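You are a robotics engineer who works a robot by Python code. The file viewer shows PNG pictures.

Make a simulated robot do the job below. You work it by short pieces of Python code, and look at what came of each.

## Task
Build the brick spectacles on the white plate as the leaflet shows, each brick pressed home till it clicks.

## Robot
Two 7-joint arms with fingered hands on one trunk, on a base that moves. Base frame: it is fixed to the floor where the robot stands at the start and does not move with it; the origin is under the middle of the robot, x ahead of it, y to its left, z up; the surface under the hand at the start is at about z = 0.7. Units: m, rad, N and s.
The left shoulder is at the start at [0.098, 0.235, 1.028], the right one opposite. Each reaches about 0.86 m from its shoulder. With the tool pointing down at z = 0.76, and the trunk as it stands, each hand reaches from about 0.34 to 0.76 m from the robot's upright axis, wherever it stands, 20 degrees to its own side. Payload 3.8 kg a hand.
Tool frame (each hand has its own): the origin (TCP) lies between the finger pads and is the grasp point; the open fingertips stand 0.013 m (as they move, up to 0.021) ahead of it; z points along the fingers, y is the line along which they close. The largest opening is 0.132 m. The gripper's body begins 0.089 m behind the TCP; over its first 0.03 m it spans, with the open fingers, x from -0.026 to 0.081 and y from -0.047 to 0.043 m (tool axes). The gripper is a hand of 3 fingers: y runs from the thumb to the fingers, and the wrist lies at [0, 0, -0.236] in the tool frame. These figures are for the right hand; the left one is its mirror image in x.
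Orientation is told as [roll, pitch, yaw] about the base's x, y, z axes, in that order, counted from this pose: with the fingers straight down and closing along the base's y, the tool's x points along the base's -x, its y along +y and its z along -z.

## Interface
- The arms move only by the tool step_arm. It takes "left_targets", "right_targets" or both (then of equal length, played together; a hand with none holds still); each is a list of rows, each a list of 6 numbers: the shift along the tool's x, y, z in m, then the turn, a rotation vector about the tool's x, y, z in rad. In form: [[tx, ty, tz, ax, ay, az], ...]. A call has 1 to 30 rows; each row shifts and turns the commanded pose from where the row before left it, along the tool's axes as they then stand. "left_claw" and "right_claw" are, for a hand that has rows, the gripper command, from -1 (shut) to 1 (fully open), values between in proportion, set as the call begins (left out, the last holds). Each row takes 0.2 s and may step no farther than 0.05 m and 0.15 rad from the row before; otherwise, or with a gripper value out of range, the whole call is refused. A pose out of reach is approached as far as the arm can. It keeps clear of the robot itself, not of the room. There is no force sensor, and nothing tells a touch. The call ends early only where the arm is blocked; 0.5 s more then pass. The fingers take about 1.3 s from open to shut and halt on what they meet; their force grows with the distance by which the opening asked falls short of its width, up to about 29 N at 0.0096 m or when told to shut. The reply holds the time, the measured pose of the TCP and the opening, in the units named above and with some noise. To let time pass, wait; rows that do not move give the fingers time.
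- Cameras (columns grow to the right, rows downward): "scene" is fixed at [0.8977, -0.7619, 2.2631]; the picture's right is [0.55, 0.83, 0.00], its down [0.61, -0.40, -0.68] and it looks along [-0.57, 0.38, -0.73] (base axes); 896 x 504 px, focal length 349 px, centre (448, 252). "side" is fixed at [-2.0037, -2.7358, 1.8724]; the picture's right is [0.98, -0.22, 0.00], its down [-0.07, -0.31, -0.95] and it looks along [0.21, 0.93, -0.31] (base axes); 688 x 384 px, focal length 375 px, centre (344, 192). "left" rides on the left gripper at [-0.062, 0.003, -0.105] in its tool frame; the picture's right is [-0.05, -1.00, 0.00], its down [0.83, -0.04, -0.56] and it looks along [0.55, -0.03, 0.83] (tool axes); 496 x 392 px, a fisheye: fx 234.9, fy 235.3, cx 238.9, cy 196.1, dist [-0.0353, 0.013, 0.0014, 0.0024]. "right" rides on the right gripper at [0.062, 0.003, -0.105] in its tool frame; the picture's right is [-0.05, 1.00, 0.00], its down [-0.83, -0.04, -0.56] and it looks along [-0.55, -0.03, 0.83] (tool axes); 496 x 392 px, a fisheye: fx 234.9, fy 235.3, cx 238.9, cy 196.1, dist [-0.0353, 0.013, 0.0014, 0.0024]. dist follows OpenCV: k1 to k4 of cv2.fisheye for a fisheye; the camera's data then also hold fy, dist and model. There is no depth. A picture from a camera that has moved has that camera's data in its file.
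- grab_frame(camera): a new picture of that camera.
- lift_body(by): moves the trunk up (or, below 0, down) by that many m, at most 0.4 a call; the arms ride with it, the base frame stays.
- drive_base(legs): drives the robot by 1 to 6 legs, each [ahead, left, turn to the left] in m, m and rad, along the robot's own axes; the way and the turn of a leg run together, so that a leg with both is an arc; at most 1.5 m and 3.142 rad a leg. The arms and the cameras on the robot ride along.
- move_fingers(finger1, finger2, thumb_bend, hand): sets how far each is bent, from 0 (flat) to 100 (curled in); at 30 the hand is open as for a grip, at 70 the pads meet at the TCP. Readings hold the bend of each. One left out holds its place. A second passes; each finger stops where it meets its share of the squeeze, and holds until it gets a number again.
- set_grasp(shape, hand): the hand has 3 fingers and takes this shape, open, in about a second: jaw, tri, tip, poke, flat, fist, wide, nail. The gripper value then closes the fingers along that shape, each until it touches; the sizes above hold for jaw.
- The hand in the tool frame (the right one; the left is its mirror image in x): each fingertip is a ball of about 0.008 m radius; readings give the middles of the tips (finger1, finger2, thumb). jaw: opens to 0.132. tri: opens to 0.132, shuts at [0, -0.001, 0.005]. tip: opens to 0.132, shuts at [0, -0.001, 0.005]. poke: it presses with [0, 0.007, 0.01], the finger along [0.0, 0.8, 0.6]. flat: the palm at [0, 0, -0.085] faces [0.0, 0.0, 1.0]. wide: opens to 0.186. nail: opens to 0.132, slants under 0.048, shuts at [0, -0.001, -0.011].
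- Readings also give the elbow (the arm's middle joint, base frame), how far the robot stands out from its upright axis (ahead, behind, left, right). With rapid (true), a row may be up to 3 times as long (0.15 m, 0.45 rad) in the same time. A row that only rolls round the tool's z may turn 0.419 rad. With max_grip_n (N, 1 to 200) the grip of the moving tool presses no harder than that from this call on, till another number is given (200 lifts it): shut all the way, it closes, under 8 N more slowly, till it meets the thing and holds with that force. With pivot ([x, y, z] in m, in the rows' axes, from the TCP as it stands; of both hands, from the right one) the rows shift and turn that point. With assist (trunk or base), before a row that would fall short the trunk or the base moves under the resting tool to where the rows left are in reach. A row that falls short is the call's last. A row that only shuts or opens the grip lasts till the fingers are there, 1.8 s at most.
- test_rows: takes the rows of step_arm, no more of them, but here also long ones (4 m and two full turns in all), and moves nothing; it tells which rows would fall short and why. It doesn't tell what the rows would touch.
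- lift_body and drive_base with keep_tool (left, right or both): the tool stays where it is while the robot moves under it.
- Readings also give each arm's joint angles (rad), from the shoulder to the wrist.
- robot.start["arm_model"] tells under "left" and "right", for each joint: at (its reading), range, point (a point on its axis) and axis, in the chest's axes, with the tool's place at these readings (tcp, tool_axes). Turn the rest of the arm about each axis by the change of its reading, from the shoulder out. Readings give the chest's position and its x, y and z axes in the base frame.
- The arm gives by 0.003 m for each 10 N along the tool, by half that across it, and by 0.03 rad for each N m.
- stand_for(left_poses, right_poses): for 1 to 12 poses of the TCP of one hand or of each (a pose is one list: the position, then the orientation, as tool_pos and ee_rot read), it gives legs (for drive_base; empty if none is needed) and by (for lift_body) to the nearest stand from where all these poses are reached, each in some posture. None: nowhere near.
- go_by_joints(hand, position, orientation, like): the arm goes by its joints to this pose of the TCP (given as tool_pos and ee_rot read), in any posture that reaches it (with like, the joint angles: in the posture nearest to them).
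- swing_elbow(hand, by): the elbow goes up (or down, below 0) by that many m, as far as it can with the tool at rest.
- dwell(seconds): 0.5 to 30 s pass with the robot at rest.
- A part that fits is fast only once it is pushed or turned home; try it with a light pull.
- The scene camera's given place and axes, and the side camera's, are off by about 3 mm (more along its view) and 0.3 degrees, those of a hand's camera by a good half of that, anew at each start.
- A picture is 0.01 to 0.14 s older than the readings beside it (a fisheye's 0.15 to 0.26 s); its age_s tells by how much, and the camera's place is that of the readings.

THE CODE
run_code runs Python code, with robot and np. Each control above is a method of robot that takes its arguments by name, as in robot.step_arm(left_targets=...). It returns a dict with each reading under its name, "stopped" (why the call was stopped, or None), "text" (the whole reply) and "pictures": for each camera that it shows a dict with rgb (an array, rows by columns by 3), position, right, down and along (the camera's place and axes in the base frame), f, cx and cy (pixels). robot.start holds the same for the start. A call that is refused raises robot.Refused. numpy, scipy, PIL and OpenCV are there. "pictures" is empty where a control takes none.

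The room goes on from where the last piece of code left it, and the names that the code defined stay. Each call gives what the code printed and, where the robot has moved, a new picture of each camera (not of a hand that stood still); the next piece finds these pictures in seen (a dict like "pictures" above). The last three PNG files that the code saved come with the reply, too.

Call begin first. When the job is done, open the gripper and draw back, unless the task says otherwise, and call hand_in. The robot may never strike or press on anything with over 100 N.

Request:
begin()

```text
The code runs in /workdir/runs/start0.
t: 0.0
left_tool_pos: [0.5027, 0.2651, 0.9773]
left_ee_rot: [-0.001, 0.0, -0.001]
left_width: 0.1318
left_shape: jaw
left_bend: [30.0, 30.0, 30.0]
left_fingertips: [[-0.0114, 0.0742, 0.0057], [0.0116, 0.0743, 0.0052], [-0.0002, -0.0749, 0.004]]
left_joint angles: [1.944, 1.332, -0.806, 1.737, -1.351, 2.011, -0.635]
left_elbow: [0.3214, 0.4594, 1.0815]
right_tool_pos: [0.4154, -0.1428, 0.9592]
right_ee_rot: [0.001, 0.0, 0.0]
right_width: 0.1315
right_shape: jaw
right_bend: [30.0, 30.0, 30.0]
right_fingertips: [[0.0116, 0.0738, 0.0054], [-0.0121, 0.0735, 0.005], [-0.0002, -0.0747, 0.0035]]
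right_joint angles: [1.946, 1.084, -0.724, 2.063, 1.895, -2.011, -0.063]
right_elbow: [0.3723, -0.4086, 1.0599]
trunk travel left (down, up): [-0.325, 0.157]
robot x, y, heading: [-0.0009, 0.0001, 0.0]
stands out: [0.59, 0.283, 0.538, 0.48]
chest position: [0.0512, -0.0008, 1.0248]
chest axes: [[0.8578, 0.0, -0.514], [0.0, 1.0, 0.0], [0.514, 0.0, 0.8578]]
at 0 s; pictures: scene, right, left, side
```

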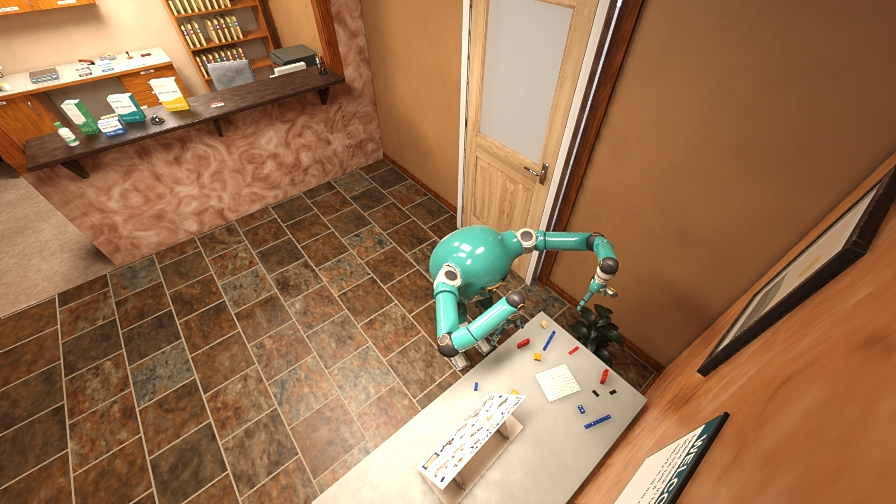

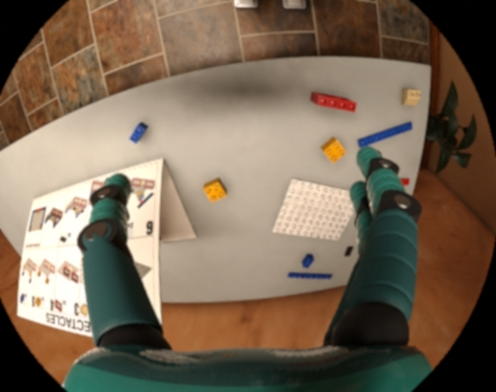

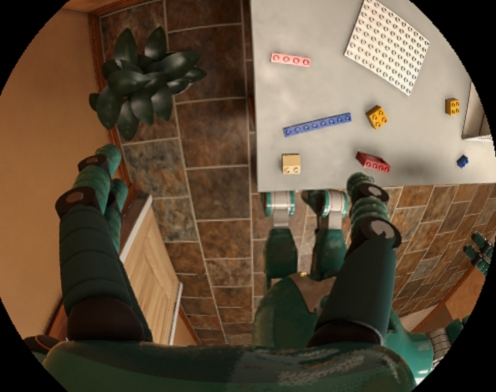

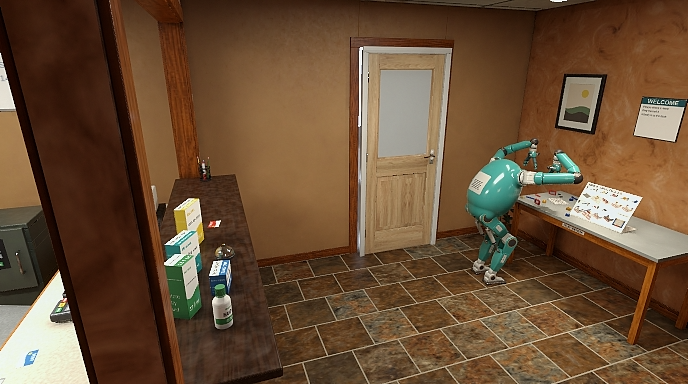

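```python
import numpy as np, cv2, os
from PIL import Image
print(robot.start.keys())
for k,v in robot.start['pictures'].items():
    print(k,{a:(b if a!='rgb' else b.shape) for a,b in v.items()})
print(robot.start['arm_model'])
print(os.getcwd(), os.listdir('.'))
im=robot.start['pictures']['scene']['rgb']
Image.fromarray(im[290:504,400:680]).resize((1400,1070),Image.LANCZOS).save('a.png')
im=robot.start['pictures']['right']['rgb']
Image.fromarray(im).resize((1488,1176),Image.LANCZOS).save('b.png')
```

```text
dict_keys(['stopped', 'text', 't', 'left_tool_pos', 'left_ee_rot', 'left_width', 'left_shape', 'left_bend', 'left_fingertips', 'left_joint angles', 'left_elbow', 'right_tool_pos', 'right_ee_rot', 'right_width', 'right_shape', 'right_bend', 'right_fingertips', 'right_joint angles', 'right_elbow', 'trunk travel left (down, up)', 'robot x, y, heading', 'stands out', 'chest position', 'chest axes', 'pictures', 'arm_model'])
scene {'position': array([ 0.8977, -0.7619,  2.2631]), 'right': array([0.5535, 0.8328, 0.    ]), 'down': array([ 0.6089, -0.4047, -0.6823]), 'along': array([-0.5682,  0.3777, -0.7311]), 'f': 348.6, 'cx': 448.0, 'cy': 252.0, 'age_s': 0.054, 'rgb': (504, 896, 3)}
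right {'position': array([ 0.3537, -0.1404,  1.0648]), 'right': array([ 5.110e-02,  9.987e-01, -5.000e-04]), 'down': array([ 0.83  , -0.0423,  0.5562]), 'along': array([ 0.5555, -0.0288, -0.831 ]), 'f': 234.9, 'cx': 238.9, 'cy': 196.1, 'fy': 235.3, 'dist': array([-0.0353,  0.013 ,  0.0014,  0.0024]), 'model': 'fisheye', 'age_s': 0.223, 'rgb': (392, 496, 3)}
left {'position': array([0.563 , 0.2682, 1.0832]), 'right': array([ 5.140e-02, -9.987e-01, -1.000e-04]), 'down': array([-0.8307, -0.0428,  0.555 ]), 'along': array([-0.5543, -0.0285, -0.8318]), 'f': 234.9, 'cx': 238.9, 'cy': 196.1, 'fy': 235.3, 'dist': array([-0.0353,  0.013 ,  0.0014,  0.0024]), 'model': 'fisheye', 'age_s': 0.22, 'rgb': (392, 496, 3)}
side {'position': array([-2.0037, -2.7358,  1.8724]), 'right': array([ 0.9755, -0.2201,  0.    ]), 'down': array([-0.0692, -0.3068, -0.9492]), 'along': array([ 0.209 ,  0.926 , -0.3146]), 'f': 375.2, 'cx': 344.0, 'cy': 192.0, 'age_s': 0.034, 'rgb': (384, 688, 3)}
{'left': {'at': [1.94395, 1.33221, -0.80634, 1.73573, -1.35001, 2.00992, -0.63547], 'range': [[-1.15192, 2.96706], [-0.40143, 2.56563], [-2.56563, 2.56563], [0.03491, 2.51327], [-2.86234, 2.86234], [-2.00713, 2.00713], [-3.00197, 3.00197]], 'point': [[0.02, 0.1739, 0.0], [0.039, 0.2347, 0.0266], [0.0852, 0.3087, 0.0684], [0.2026, 0.4632, 0.1873], [0.2411, 0.4132, 0.2645], [0.2901, 0.2658, 0.3943], [0.3184, 0.2658, 0.3471]], 'axis': [[0.0, -0.9553, -0.2955], [-0.3645, -0.2752, 0.8896], [-0.4776, -0.7649, -0.4323], [0.8164, -0.2045, -0.5401], [-0.2419, 0.7282, -0.6413], [0.6905, 0.5935, 0.4135], [-0.5142, 0.0006, 0.8577]], 'slides': [False, False, False, False, False, False, False], 'tcp': [0.4116, 0.2657, 0.1916], 'tool_axes': [[-0.8577, 0.0001, -0.5142], [0.0004, 1.0, -0.0005], [0.5142, -0.0006, -0.8577]]}, 'right':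 {'at': [1.94639, 1.0842, -0.72344, 2.06246, 1.8949, -2.0101, -0.06283], 'range': [[-1.15192, 2.96706], [-0.40143, 2.56563], [-2.56563, 2.56563], [0.03491, 2.51327], [-2.86234, 2.86234], [-2.00713, 2.00713], [-3.00197, 3.00197]], 'point': [[0.02, -0.1739, 0.0], [0.039, -0.2347, 0.0266], [0.1027, -0.2925, 0.0708], [0.256, -0.4066, 0.1944], [0.2593, -0.3264, 0.2535], [0.2249, -0.1436, 0.3332], [0.2532, -0.1436, 0.286]], 'axis': [[0.0, -0.9553, 0.2955], [0.3669, -0.2749, -0.8887], [0.6585, -0.598, 0.4568], [-0.7353, -0.3823, 0.5596], [-0.1698, 0.9033, 0.394], [0.8561, -0.0628, 0.5131], [0.5141, 0.0, -0.8578]], 'slides': [False, False, False, False, False, False, False], 'tcp': [0.3464, -0.1436, 0.1305], 'tool_axes': [[-0.8578, 0.0, -0.5141], [0.0, 1.0, 0.0], [0.5141, 0.0, -0.8578]]}}
/workdir/runs/start0 ['now.json', '.link', '.new', '.mark', '.shown', 'printed.txt', 'pics']
at 0 s; pictures: a.png, b.png
```

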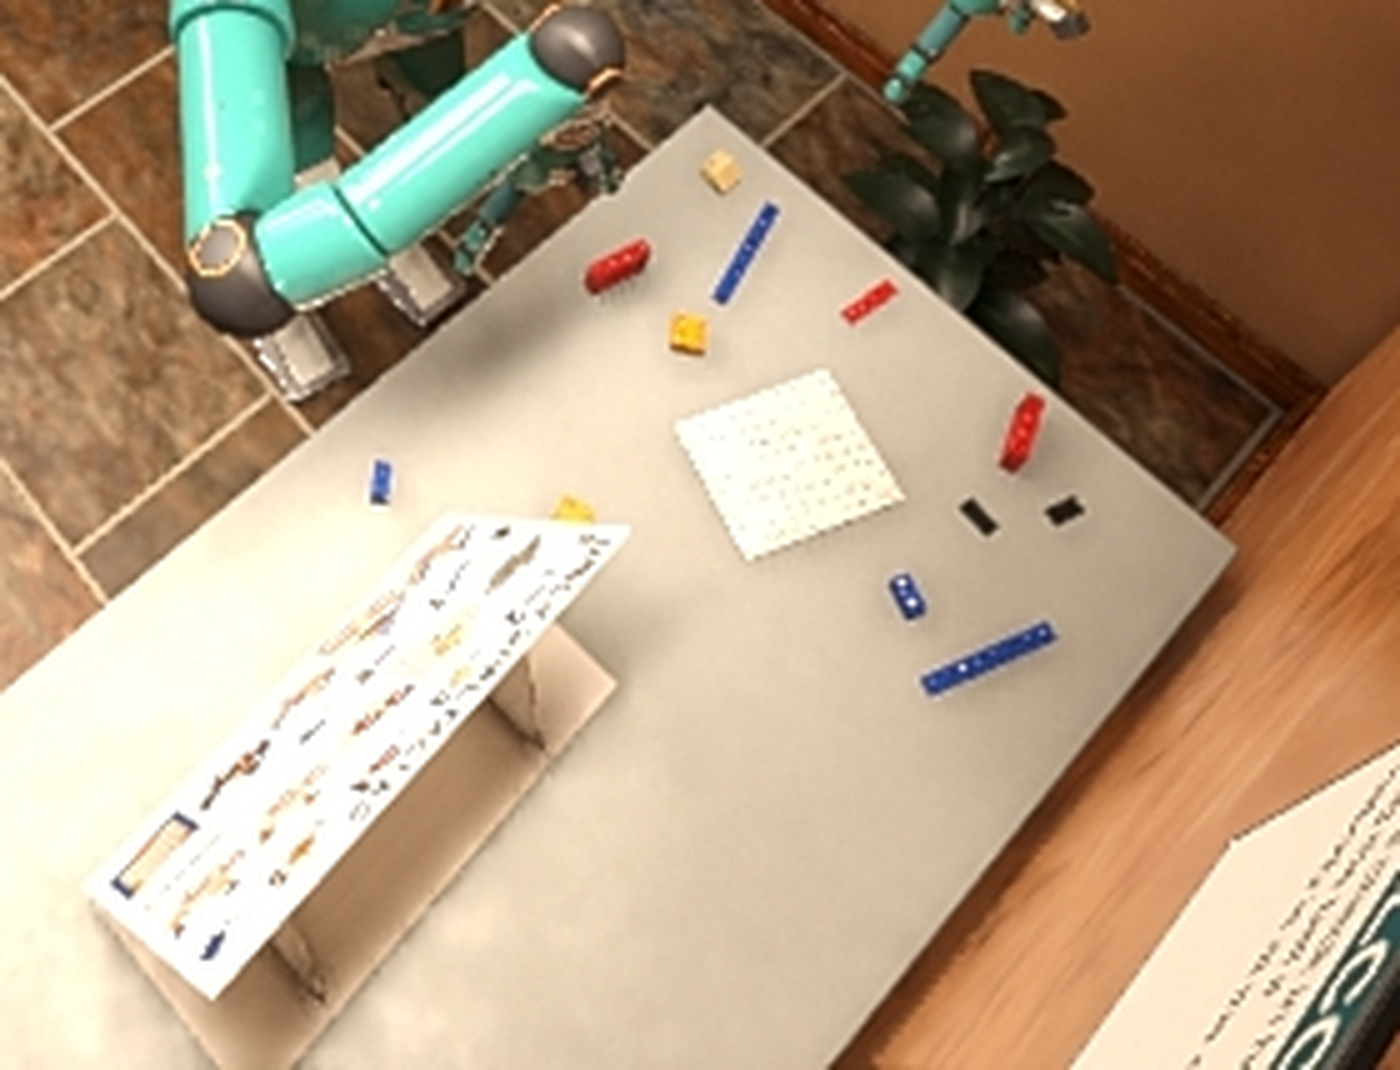

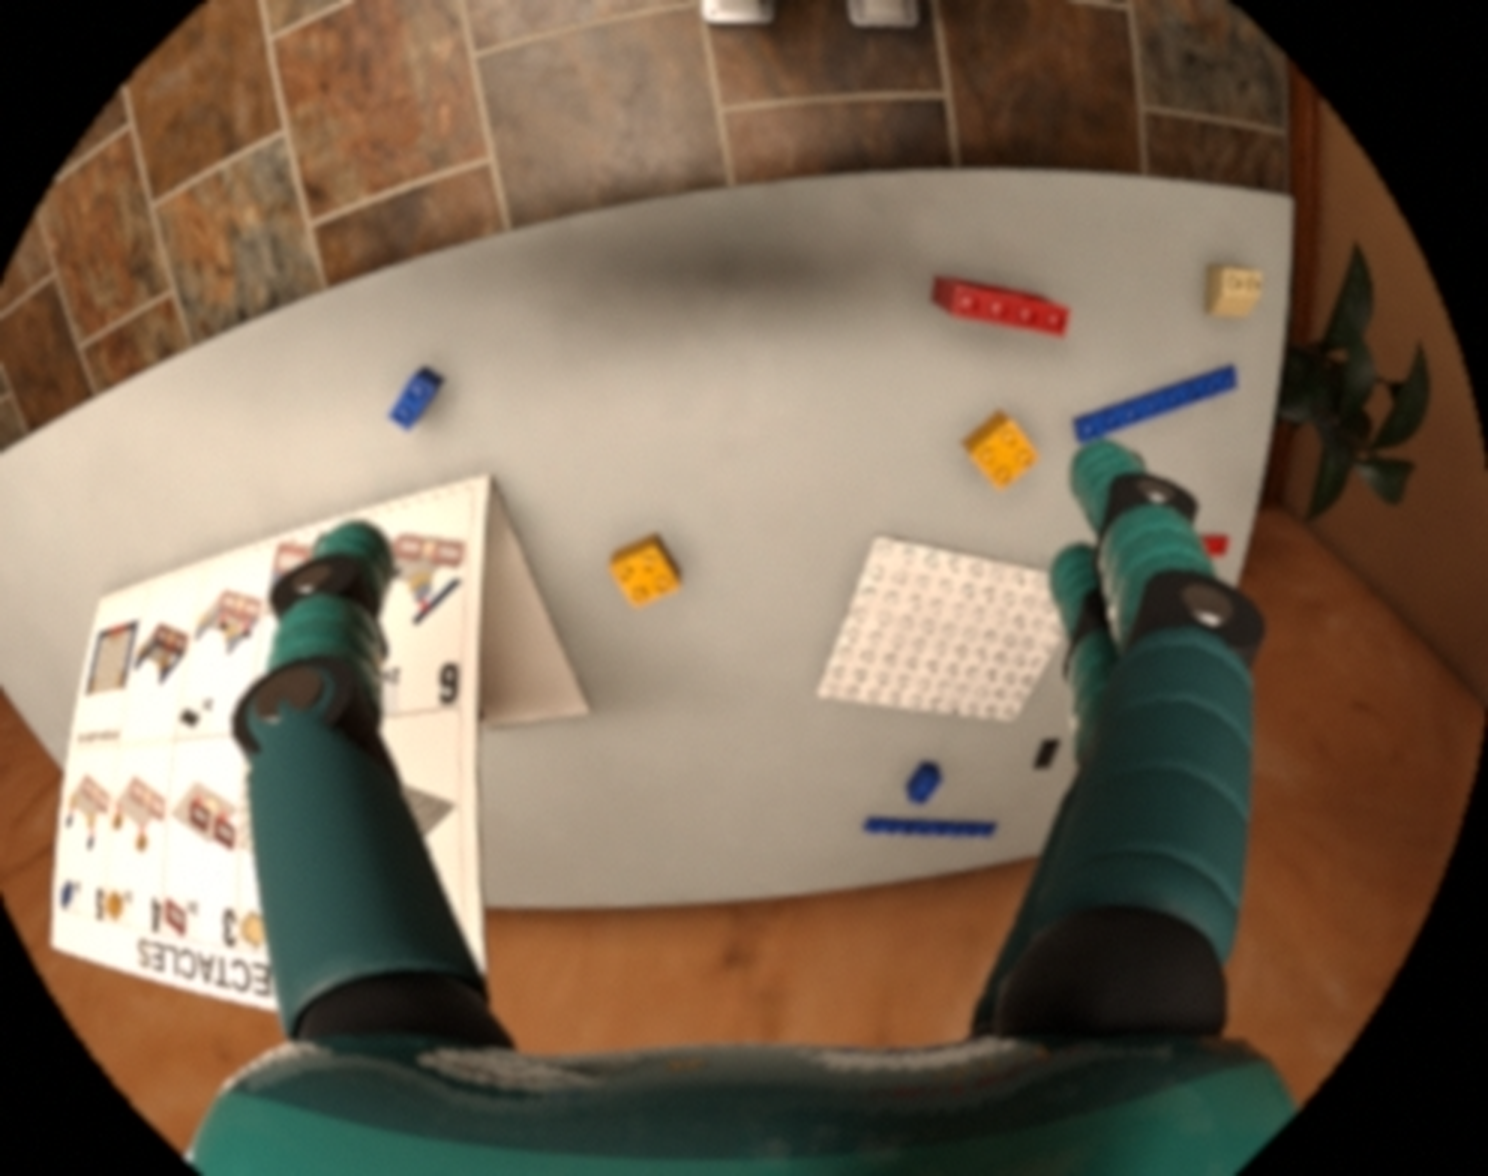

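```python
lib = r'''
import numpy as np, cv2, time
from PIL import Image, ImageDraw
from scipy.spatial.transform import Rotation as Rot
R0=np.diag([-1.,1,-1])
def rpy2R(rpy): return Rot.from_euler('xyz',rpy).as_matrix()@R0
def R2rpy(R): return Rot.from_matrix(R@R0.T).as_euler('xyz')
def camR(p): 
    M=np.array([p['right'],p['down'],p['along']],float).T
    u,s,vt=np.linalg.svd(M); return u@vt
def proj(p,P):
    P=np.atleast_2d(np.asarray(P,float)); X=(P-p['position'])@camR(p)
    if 'dist' in p:
        r=np.hypot(X[:,0],X[:,1])+1e-12; th=np.arctan2(r,X[:,2]); k=p['dist']
        td=th*(1+k[0]*th**2+k[1]*th**4+k[2]*th**6+k[3]*th**8)
        return np.c_[p['f']*td*X[:,0]/r+p['cx'],p['fy']*td*X[:,1]/r+p['cy']]
    return np.c_[p['f']*X[:,0]/X[:,2]+p['cx'],p['f']*X[:,1]/X[:,2]+p['cy']]
def ray(p,uv):
    uv=np.atleast_2d(np.asarray(uv,float))
    if 'dist' in p:
        x=(uv[:,0]-p['cx'])/p['f']; y=(uv[:,1]-p['cy'])/p['fy']; td=np.hypot(x,y)+1e-12; th=td.copy(); k=p['dist']
        for i in range(10):
            f=th*(1+k[0]*th**2+k[1]*th**4+k[2]*th**6+k[3]*th**8)-td
            th-=f/(1+3*k[0]*th**2+5*k[1]*th**4+7*k[2]*th**6+9*k[3]*th**8)
        d=np.c_[np.sin(th)*x/td,np.sin(th)*y/td,np.cos(th)]
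    else:
        d=np.c_[(uv[:,0]-p['cx'])/p['f'],(uv[:,1]-p['cy'])/p['f'],np.ones(len(uv))]; d/=np.linalg.norm(d,axis=1)[:,None]
    return d@camR(p).T
def onz(p,uv,z):
    d=ray(p,uv); t=(z-p['position'][2])/d[:,2]; return p['position']+d*t[:,None]
def tri(obs):
    A=np.zeros((3,3));b=np.zeros(3)
    for p,uv in obs:
        d=ray(p,uv)[0]; M=np.eye(3)-np.outer(d,d); A+=M; b+=M@p['position']
    X=np.linalg.solve(A,b)
    return X,[np.round(proj(p,X)[0]-uv,1) for p,uv in obs]
def warp(p,origin,eu,ev,nu,nv,interp=cv2.INTER_CUBIC):
    u,v=np.meshgrid(np.arange(nu),np.arange(nv))
    P=np.asarray(origin)+u.reshape(-1,1)*np.asarray(eu)+v.reshape(-1,1)*np.asarray(ev)
    uv=proj(p,P).astype(np.float32)
    return cv2.remap(p['rgb'],uv[:,0].reshape(nv,nu),uv[:,1].reshape(nv,nu),interp)
def save(im,name,scale=1):
    I=Image.fromarray(im)
    if scale!=1: I=I.resize((int(I.width*scale),int(I.height*scale)),Image.LANCZOS)
    I.save(name)
'''
open('lib.py','w').write(lib); exec(lib)
S=robot.start['pictures']
def sc(x,y): return (400+x/5-0.4,290+y/5-0.4)
def rt(x,y): return (x/3-0.33,y/3-0.33)
print('corner',tri([(S['scene'],sc(708,106)),(S['right'],rt(1292,198)),(S['left'],(258.5,191))]))
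print('plate c',tri([(S['scene'],sc(675,427)),(S['right'],rt(878,537)),(S['left'],(409,94))]))
print('plate c2',tri([(S['scene'],sc(752,559)),(S['right'],rt(818,694)),(S['left'],(430,41))]))
print('leaf bl',tri([(S['scene'],sc(449,514)),(S['right'],rt(490,477))]))
print('leaf br',tri([(S['scene'],sc(80,887)),(S['right'],rt(100,598))]))
print('leaf tr',tri([(S['scene'],sc(213,997)),(S['right'],rt(52,945))]))
print('leaf tl',tri([(S['scene'],sc(631,525)),(S['right'],rt(490,1040))]))
for n,uv in dict(tan=(720,172),b8=(746,253),r4b=(617,267),y=(688,334),r4p=(869,302),r4b2=(1022,431),k1=(979,517),k2=(1065,510),b2=(906,596),b8b=(988,658),y2=(572,510),b2b=(380,483),pl1=(675,427),pl2=(828,369),pl3=(906,496),pl4=(752,559),tc=(1238,549)).items():
    print(n,onz(S['scene'],sc(*uv),0.705).round(3))
```

```text
corner (array([0.31952544, 0.2176041 , 0.70305651]), [array([0.8, 1.1]), array([ 0.5, -1.7]), array([0.1, 1.7])])
plate c (array([ 0.55735668, -0.05531929,  0.70908858]), [array([0.8, 0.8]), array([ 0.6, -0.9]), array([0.7, 1.9])])
plate c2 (array([ 0.67934787, -0.08526153,  0.71123364]), [array([-0.1,  0.7]), array([ 1.7, -0. ]), array([0.6, 1. ])])
leaf bl (array([ 0.50328677, -0.27808618,  0.71557921]), [array([0.4, 0.1]), array([-0.9, -0.7])])
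leaf br (array([ 0.57092195, -0.6922898 ,  0.70932036]), [array([0.6, 0.4]), array([-0.7, -0.7])])
leaf tr (array([ 0.71960619, -0.66600713,  0.96555554]), [array([-0.2, -0.1]), array([0.3, 0.2])])
leaf tl (array([ 0.64682197, -0.25311846,  0.96931516]), [array([-0.3,  0.1]), array([0.7, 0.3])])
tan [[0.378 0.172 0.705]]
b8 [[0.46  0.128 0.705]]
r4b [[0.4   0.011 0.705]]
y [[0.491 0.02  0.705]]
r4p [[0.564 0.189 0.705]]
r4b2 [[0.731 0.209 0.705]]
k1 [[0.762 0.114 0.705]]
k2 [[0.8   0.183 0.705]]
b2 [[0.772 0.008 0.705]]
b8b [[0.845 0.027 0.705]]
y2 [[ 0.557 -0.183  0.705]]
b2b [[ 0.443 -0.311  0.705]]
pl1 [[ 0.552 -0.054  0.705]]
pl2 [[0.59  0.105 0.705]]
pl3 [[0.713 0.074 0.705]]
pl4 [[ 0.677 -0.08   0.705]]
tc [[0.906 0.281 0.705]]
at 0 s; pictures: none, as the robot has not moved
```

```python
lib2 = r'''
last=robot.start
def upd(r):
    global last
    last=r
    if r.get('stopped'): print('STOPPED:',r['stopped'])
    return r
def pose(h,r=None):
    r=r or last
    return np.array(r[h+'_tool_pos'],float), rpy2R(r[h+'_ee_rot'])
def mkrows(p0,Ra,p1,Rb,ds=0.04,da=0.12,n=None):
    p1=np.asarray(p1,float)
    rv=Rot.from_matrix(Ra.T@Rb).as_rotvec()
    if n is None: n=max(1,int(np.ceil(np.linalg.norm(p1-p0)/ds-1e-6)),int(np.ceil(np.linalg.norm(rv)/da-1e-6)))
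    rows=[];R=Ra.copy(); dR=Rot.from_rotvec(rv/n).as_matrix()
    for i in range(n):
        rows.append([float(a) for a in np.r_[R.T@(p1-p0)/n,rv/n]]); R=R@dR
    return rows
def steps(h,rows,claw=None,**kw):
    for i in range(0,len(rows),30):
        a={h+'_targets':rows[i:i+30]}
        if claw is not None: a[h+'_claw']=float(claw)
        r=upd(robot.step_arm(**a,**kw))
        if r.get('stopped'): break
    return r
def goto(h,p1,Rb=None,ds=0.04,da=0.12,claw=None,verbose=True,**kw):
    p0,Ra=pose(h)
    if Rb is None: Rb=Ra
    r=steps(h,mkrows(p0,Ra,p1,Rb,ds,da),claw,**kw)
    p,R=pose(h)
    if verbose: print(h,'at',p.round(4),R2rpy(R).round(3),'err mm',((p-p1)*1000).round(1),'rot',np.round(Rot.from_matrix(R@Rb.T).as_rotvec(),3),'w',r[h+'_width'])
    return r
def test(h,p1,Rb):
    p0,Ra=pose(h)
    r=robot.test_rows(**{h+'_targets':mkrows(p0,Ra,p1,Rb,0.1,0.3)})
    print(r['text']); return r
def grab(c):
    r=robot.grab_frame(camera=c); return r['pictures'][c]
CAMOFF={'right':np.array([0.062,0.003,-0.105]),'left':np.array([-0.062,0.003,-0.105])}
'''
open('lib2.py','w').write(lib2); exec(lib2)
Lbl=np.array([0.503,-0.278,0.712]); Lu=np.array([0.163,-0.987,0]); Lu/=np.linalg.norm(Lu)
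Lv=np.array([0.493,0.0814,0.865]); Lv-=Lu*(Lu@Lv); Lv/=np.linalg.norm(Lv); Ln=np.cross(Lu,Lv)
print(Ln)
Rl=rpy2R([0,-0.45,0.164]); print(Rl[:,2], Rl@np.array([-0.55,-0.03,0.83]))
c=Lbl+Lu*0.21+Lv*0.15+Ln*0.26
pt=c-Rl@CAMOFF['right']; print(pt)
test('right',pt,Rl)
```

```text
[-0.85433768 -0.14109123  0.50020035]
[ 0.42912922  0.07101501 -0.9004471 ] [ 0.84967598  0.11020173 -0.50814005]
[ 0.48974393 -0.4960403   0.90435946]
every row is in reach
right fingertips at the last pose, as now bent (base frame): [[0.469, -0.425, 0.895], [0.49, -0.422, 0.905], [0.503, -0.571, 0.901]]
at 0 s; pictures: scene, side
```

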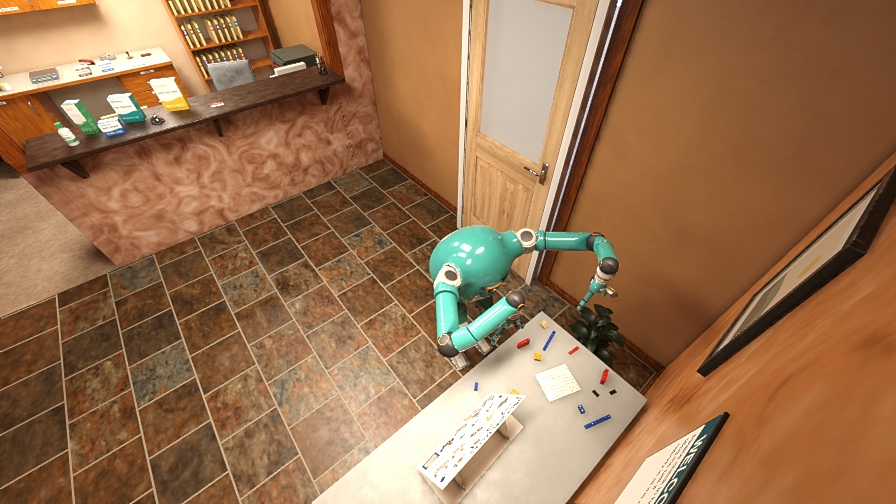

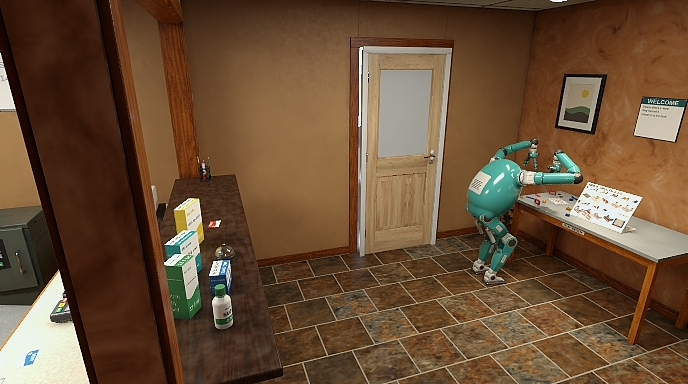

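```python
upd(robot.set_grasp(shape='wide',hand='right'))
r=goto('right',pt,Rl)
upd(robot.dwell(seconds=0.5))
L1=grab('right')
def leafwarp(p,u0=-0.01,u1=0.43,v0=-0.01,v1=0.31,res=0.0003):
    return warp(p,Lbl+Lu*u0+Lv*v1,Lu*res,-Lv*res,int((u1-u0)/res),int((v1-v0)/res))
save(leafwarp(L1),'a.png')
print(last['text'])
```

```text
right at [ 0.4927 -0.4961  0.9029] [-0.002 -0.449  0.166] err mm [ 3.  -0.1 -1.5] rot [-0.002  0.001  0.001] w 0.1857
t: 3.9
left_tool_pos: [0.5027, 0.2651, 0.9773]
left_ee_rot: [-0.001, 0.0, -0.001]
left_width: 0.1318
left_shape: jaw
left_bend: [30.0, 30.0, 30.0]
left_fingertips: [[-0.0114, 0.0742, 0.0057], [0.0116, 0.0743, 0.0052], [-0.0002, -0.0749, 0.004]]
left_joint angles: [1.946, 1.333, -0.81, 1.737, -1.349, 2.009, -0.635]
left_elbow: [0.3214, 0.4594, 1.0815]
right_tool_pos: [0.4926, -0.4958, 0.903]
right_ee_rot: [-0.004, -0.451, 0.166]
right_width: 0.1857
right_shape: wide
right_bend: [1.0, 1.0, 0.0]
right_fingertips: [[0.0118, 0.1023, -0.0134], [-0.0124, 0.102, -0.0135], [-0.0007, -0.1014, -0.0149]]
right_joint angles: [1.527, 2.168, -1.087, 1.881, 1.957, -0.967, -1.569]
right_elbow: [0.0911, -0.5317, 1.1496]
trunk travel left (down, up): [-0.325, 0.157]
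robot x, y, heading: [-0.0009, 0.0001, 0.0]
stands out: [0.59, 0.283, 0.538, 0.611]
chest position: [0.0512, -0.0008, 1.0249]
chest axes: [[0.8578, 0.0, -0.514], [0.0, 1.0, 0.0], [0.514, 0.0, 0.8578]]
at 4 s; pictures: scene, right, side, a.png
```

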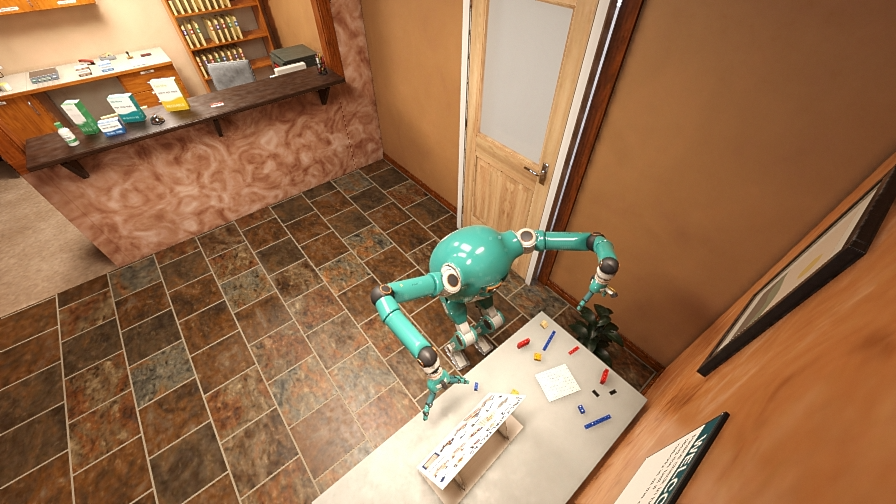

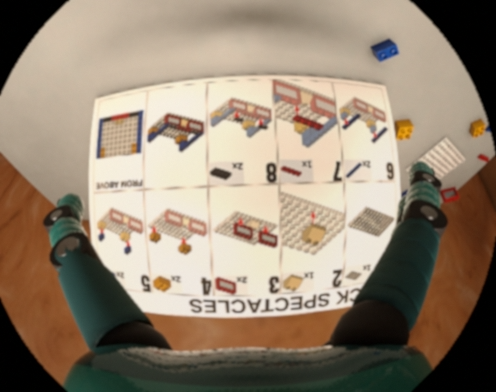

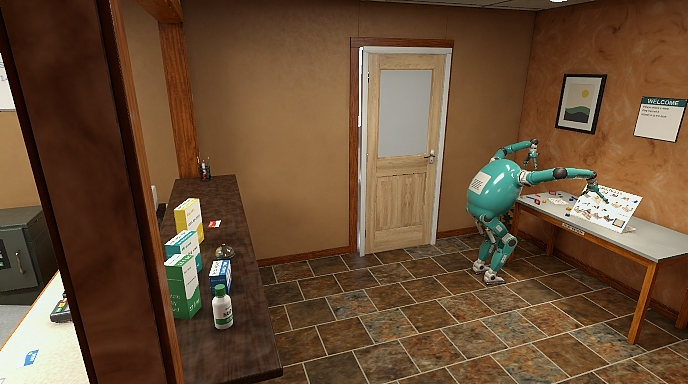

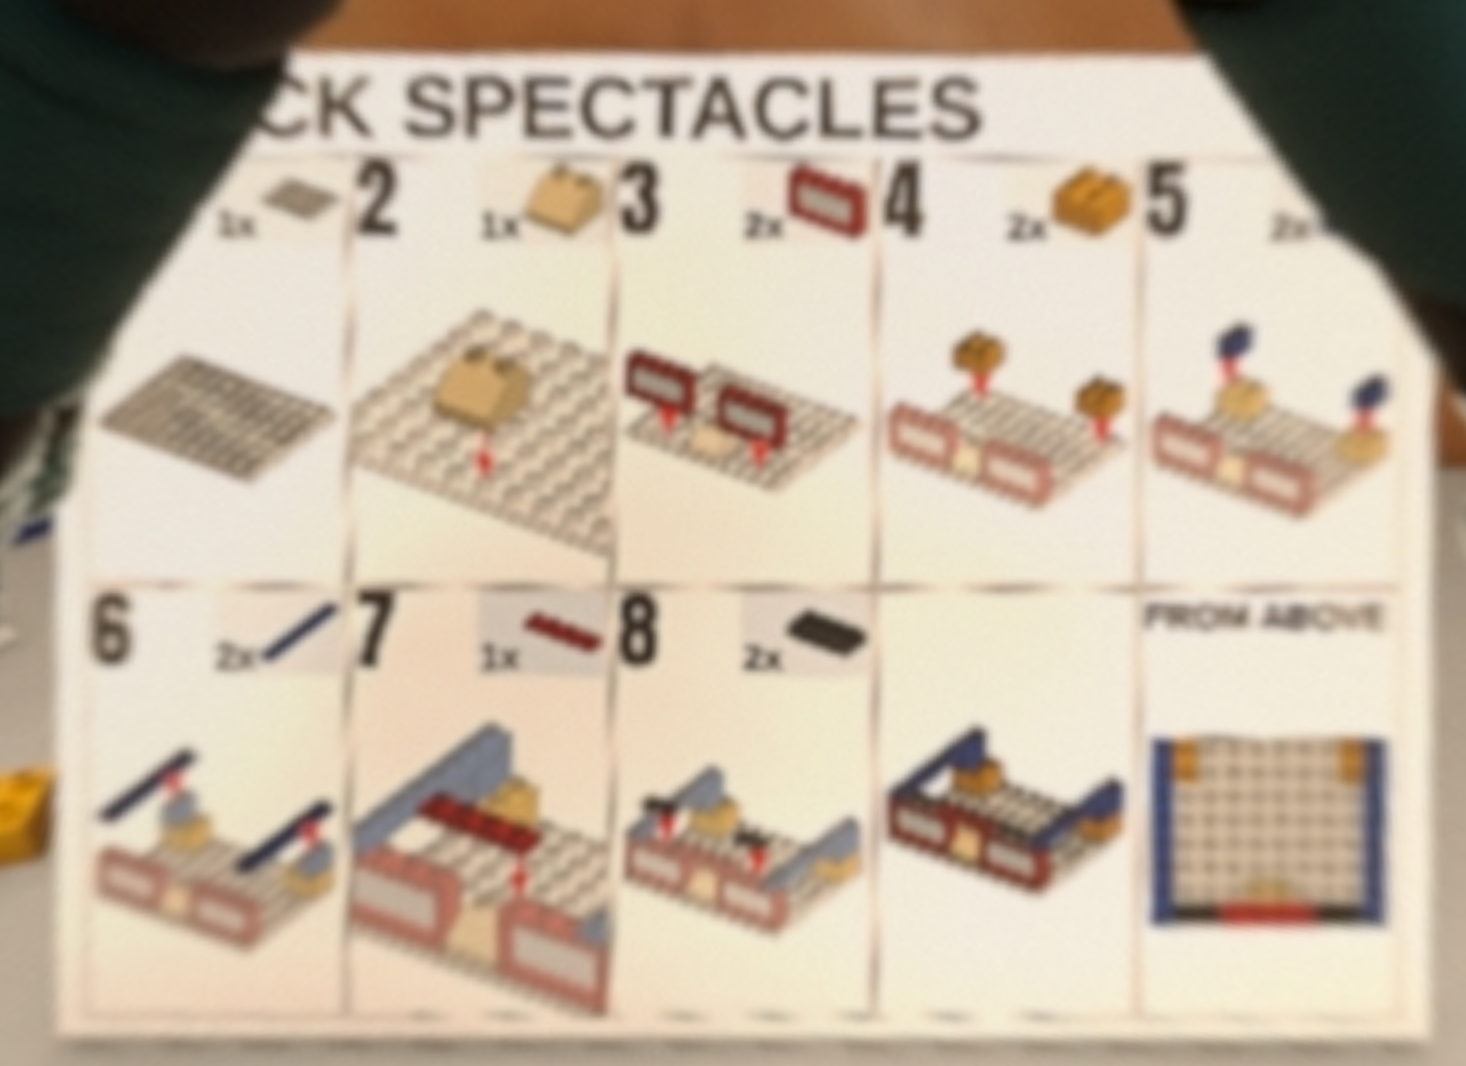

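```python
LP={}
def leafview(u,v,d=0.15):
    c=Lbl+Lu*u+Lv*v+Ln*d
    pt=c-Rl@CAMOFF['right']
    goto('right',pt,Rl,ds=0.03)
    robot.dwell(seconds=0.5)
    ps=[grab('right') for i in range(3)]
    p=dict(ps[-1]); p['rgb']=np.mean([q['rgb'] for q in ps],0).round().astype(np.uint8)
    LP[(u,v)]=p; return p
p=leafview(0.13,0.20,0.155); save(leafwarp(p,0.0,0.26,0.13,0.28,0.00018),'a.png')
p=leafview(0.32,0.20,0.155); save(leafwarp(p,0.17,0.43,0.13,0.28,0.00018),'b.png')
p=leafview(0.32,0.08,0.155); save(leafwarp(p,0.17,0.43,0.0,0.15,0.00018),'c.png')
```

```text
right at [ 0.5882 -0.4008  0.8988] [-0.004 -0.449  0.165] err mm [-2.9 -2.6  3.7] rot [-0.004  0.    -0.001] w 0.1857
right at [ 0.6222 -0.5823  0.8905] [ 0.011 -0.447  0.163] err mm [ 0.2  3.4 -4.6] rot [0.009 0.005 0.004] w 0.1857
right at [ 0.5637 -0.5974  0.7915] [-0.002 -0.451  0.165] err mm [ 0.9 -1.9  0.3] rot [-0.002 -0.001  0.   ] w 0.1857
at 10 s; pictures: scene, right, side, a.png, b.png, c.png
```

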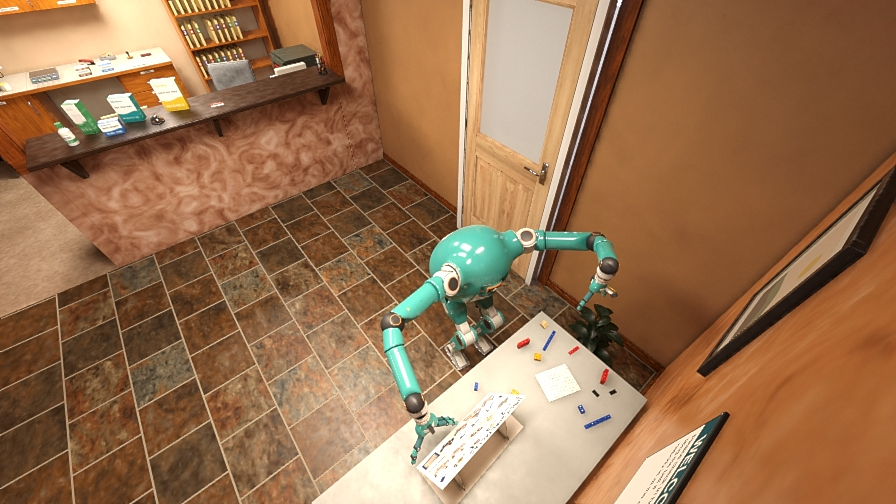

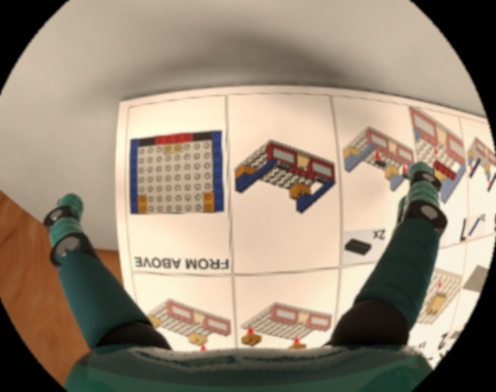

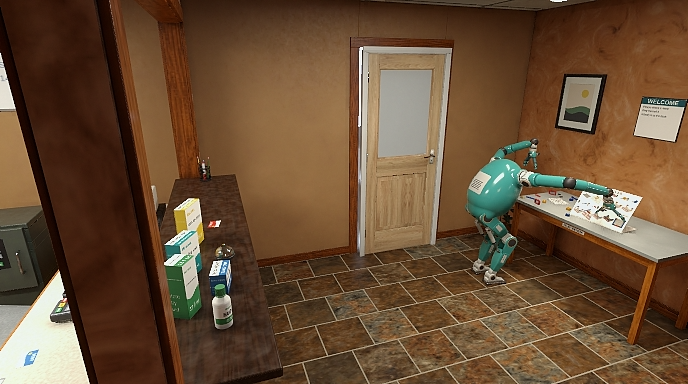

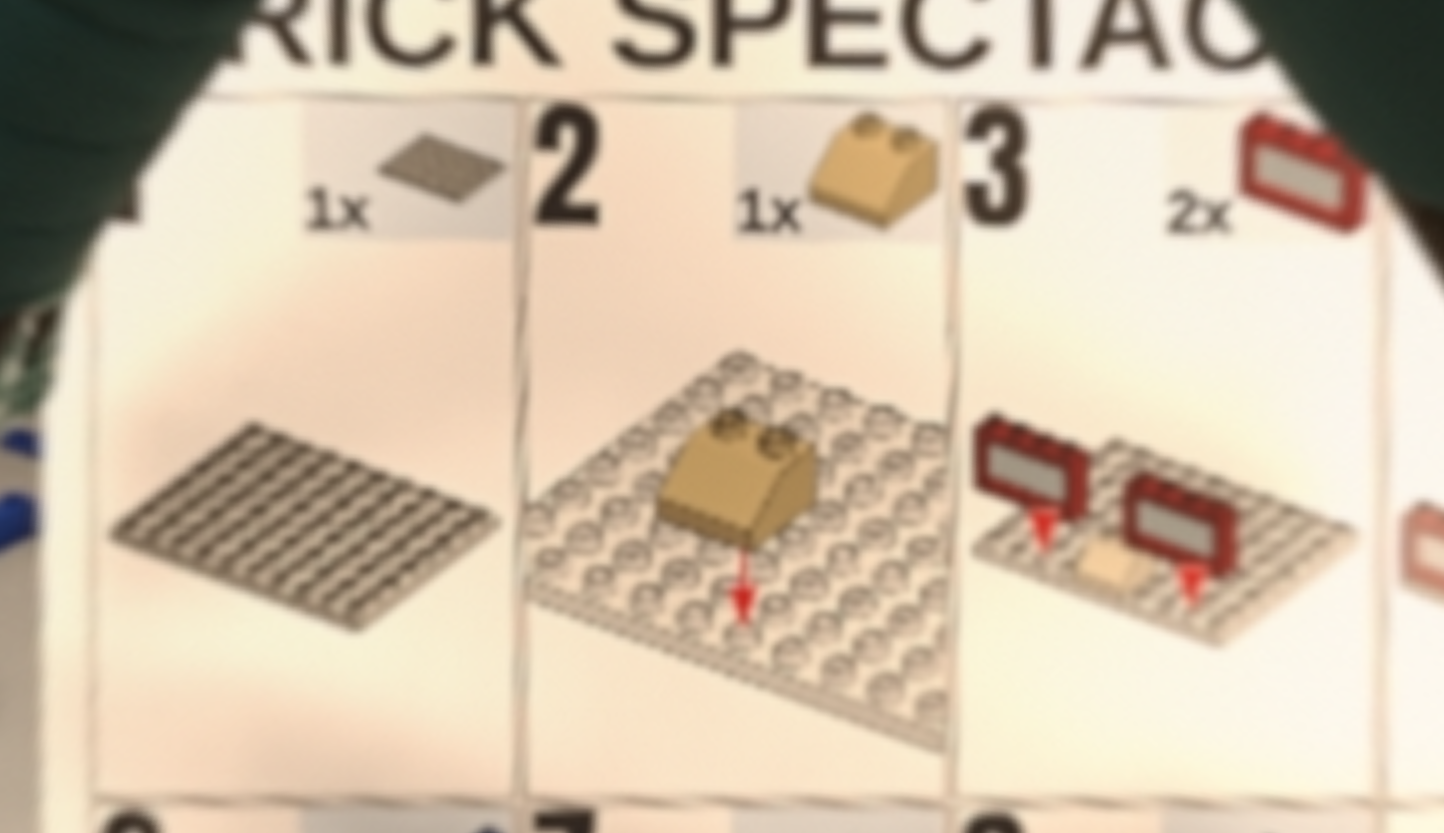

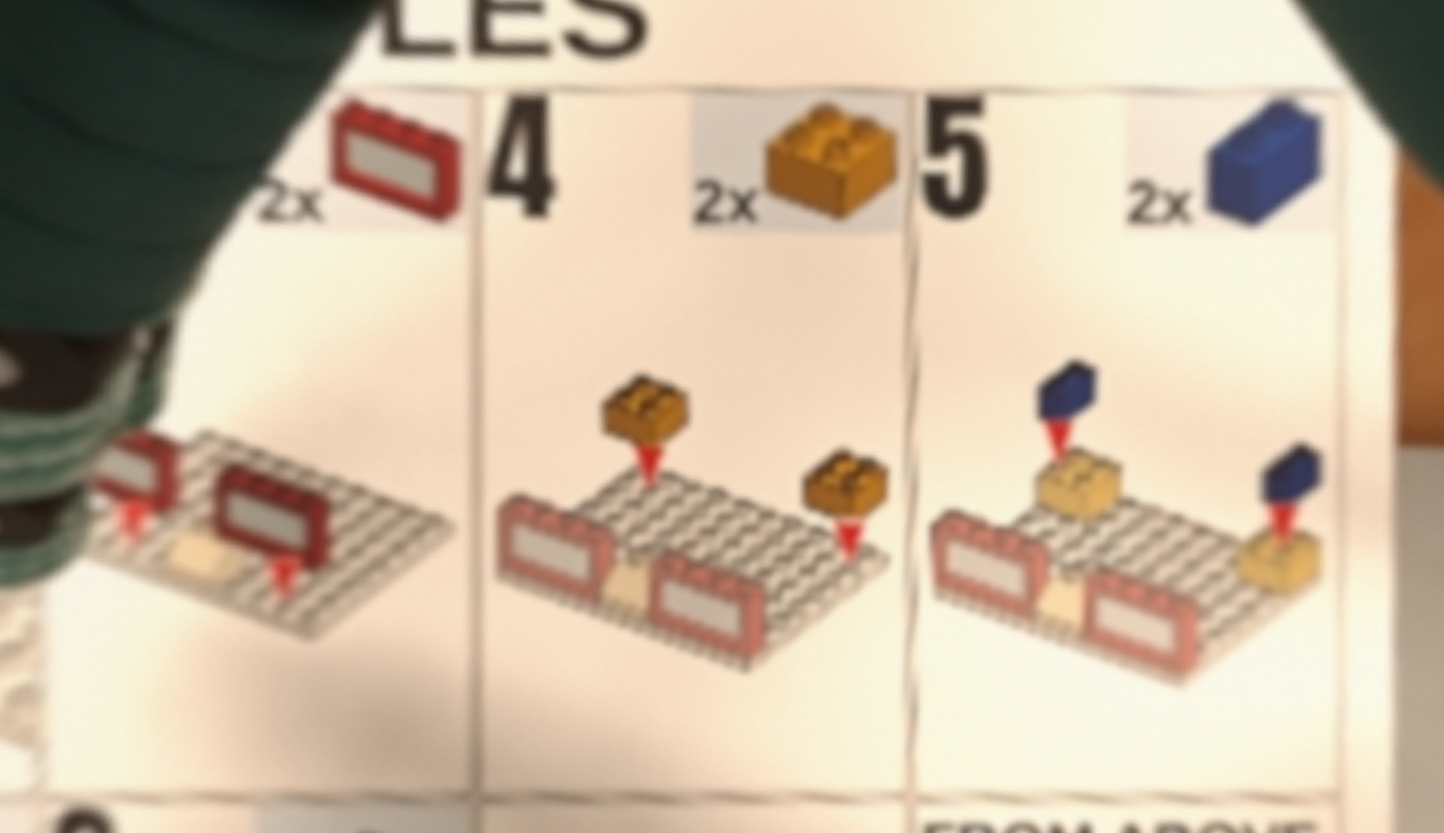

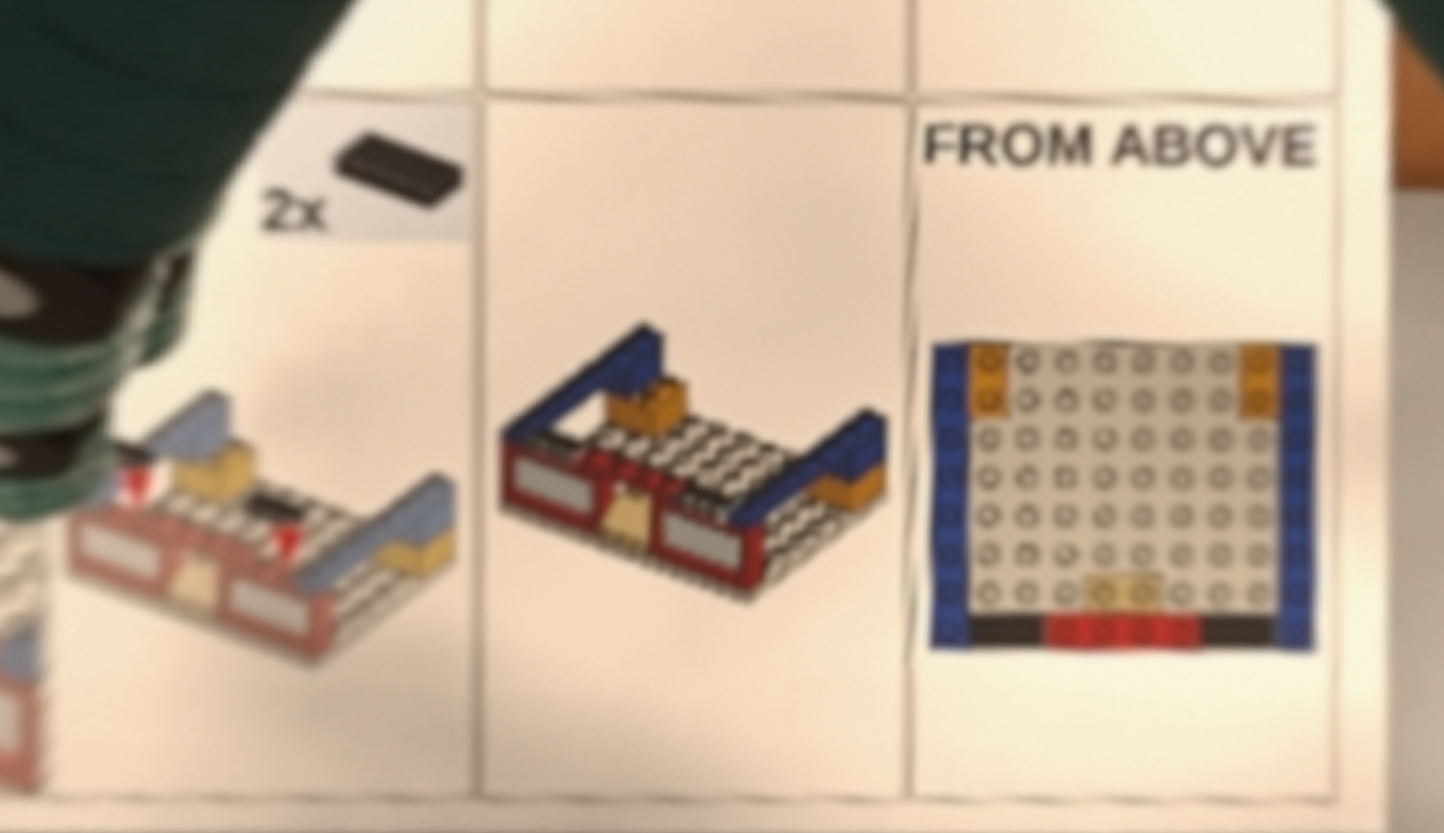

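```python
upd(robot.dwell(seconds=0.5)); print(pose('right')[0])
p=leafview(0.11,0.085,0.16); save(leafwarp(p,0.0,0.26,0.0,0.15,0.00018),'a.png')
upd(robot.dwell(seconds=0.5)); print(pose('right')[0], Lbl+Lu*.11+Lv*0.085+Ln*.16-Rl@CAMOFF['right'])
goto('right',[0.45,-0.38,0.87],Rl)
upd(robot.dwell(seconds=0.5)); print(pose('right')[0])
```

```text
[ 0.5637 -0.5973  0.7913]
right at [ 0.5251 -0.3883  0.7994] [-0.004 -0.451  0.165] err mm [-1.7  0.3  1.3] rot [-0.003 -0.002 -0.001] w 0.1857
[ 0.5251 -0.3888  0.7991] [ 0.52680519 -0.38856525  0.7980553 ]
right at [ 0.4518 -0.3794  0.8708] [-0.002 -0.452  0.157] err mm [1.8 0.6 0.8] rot [-0.001 -0.002 -0.008] w 0.1857
[ 0.4522 -0.3795  0.8705]
at 15 s; pictures: scene, right, side, a.png
```

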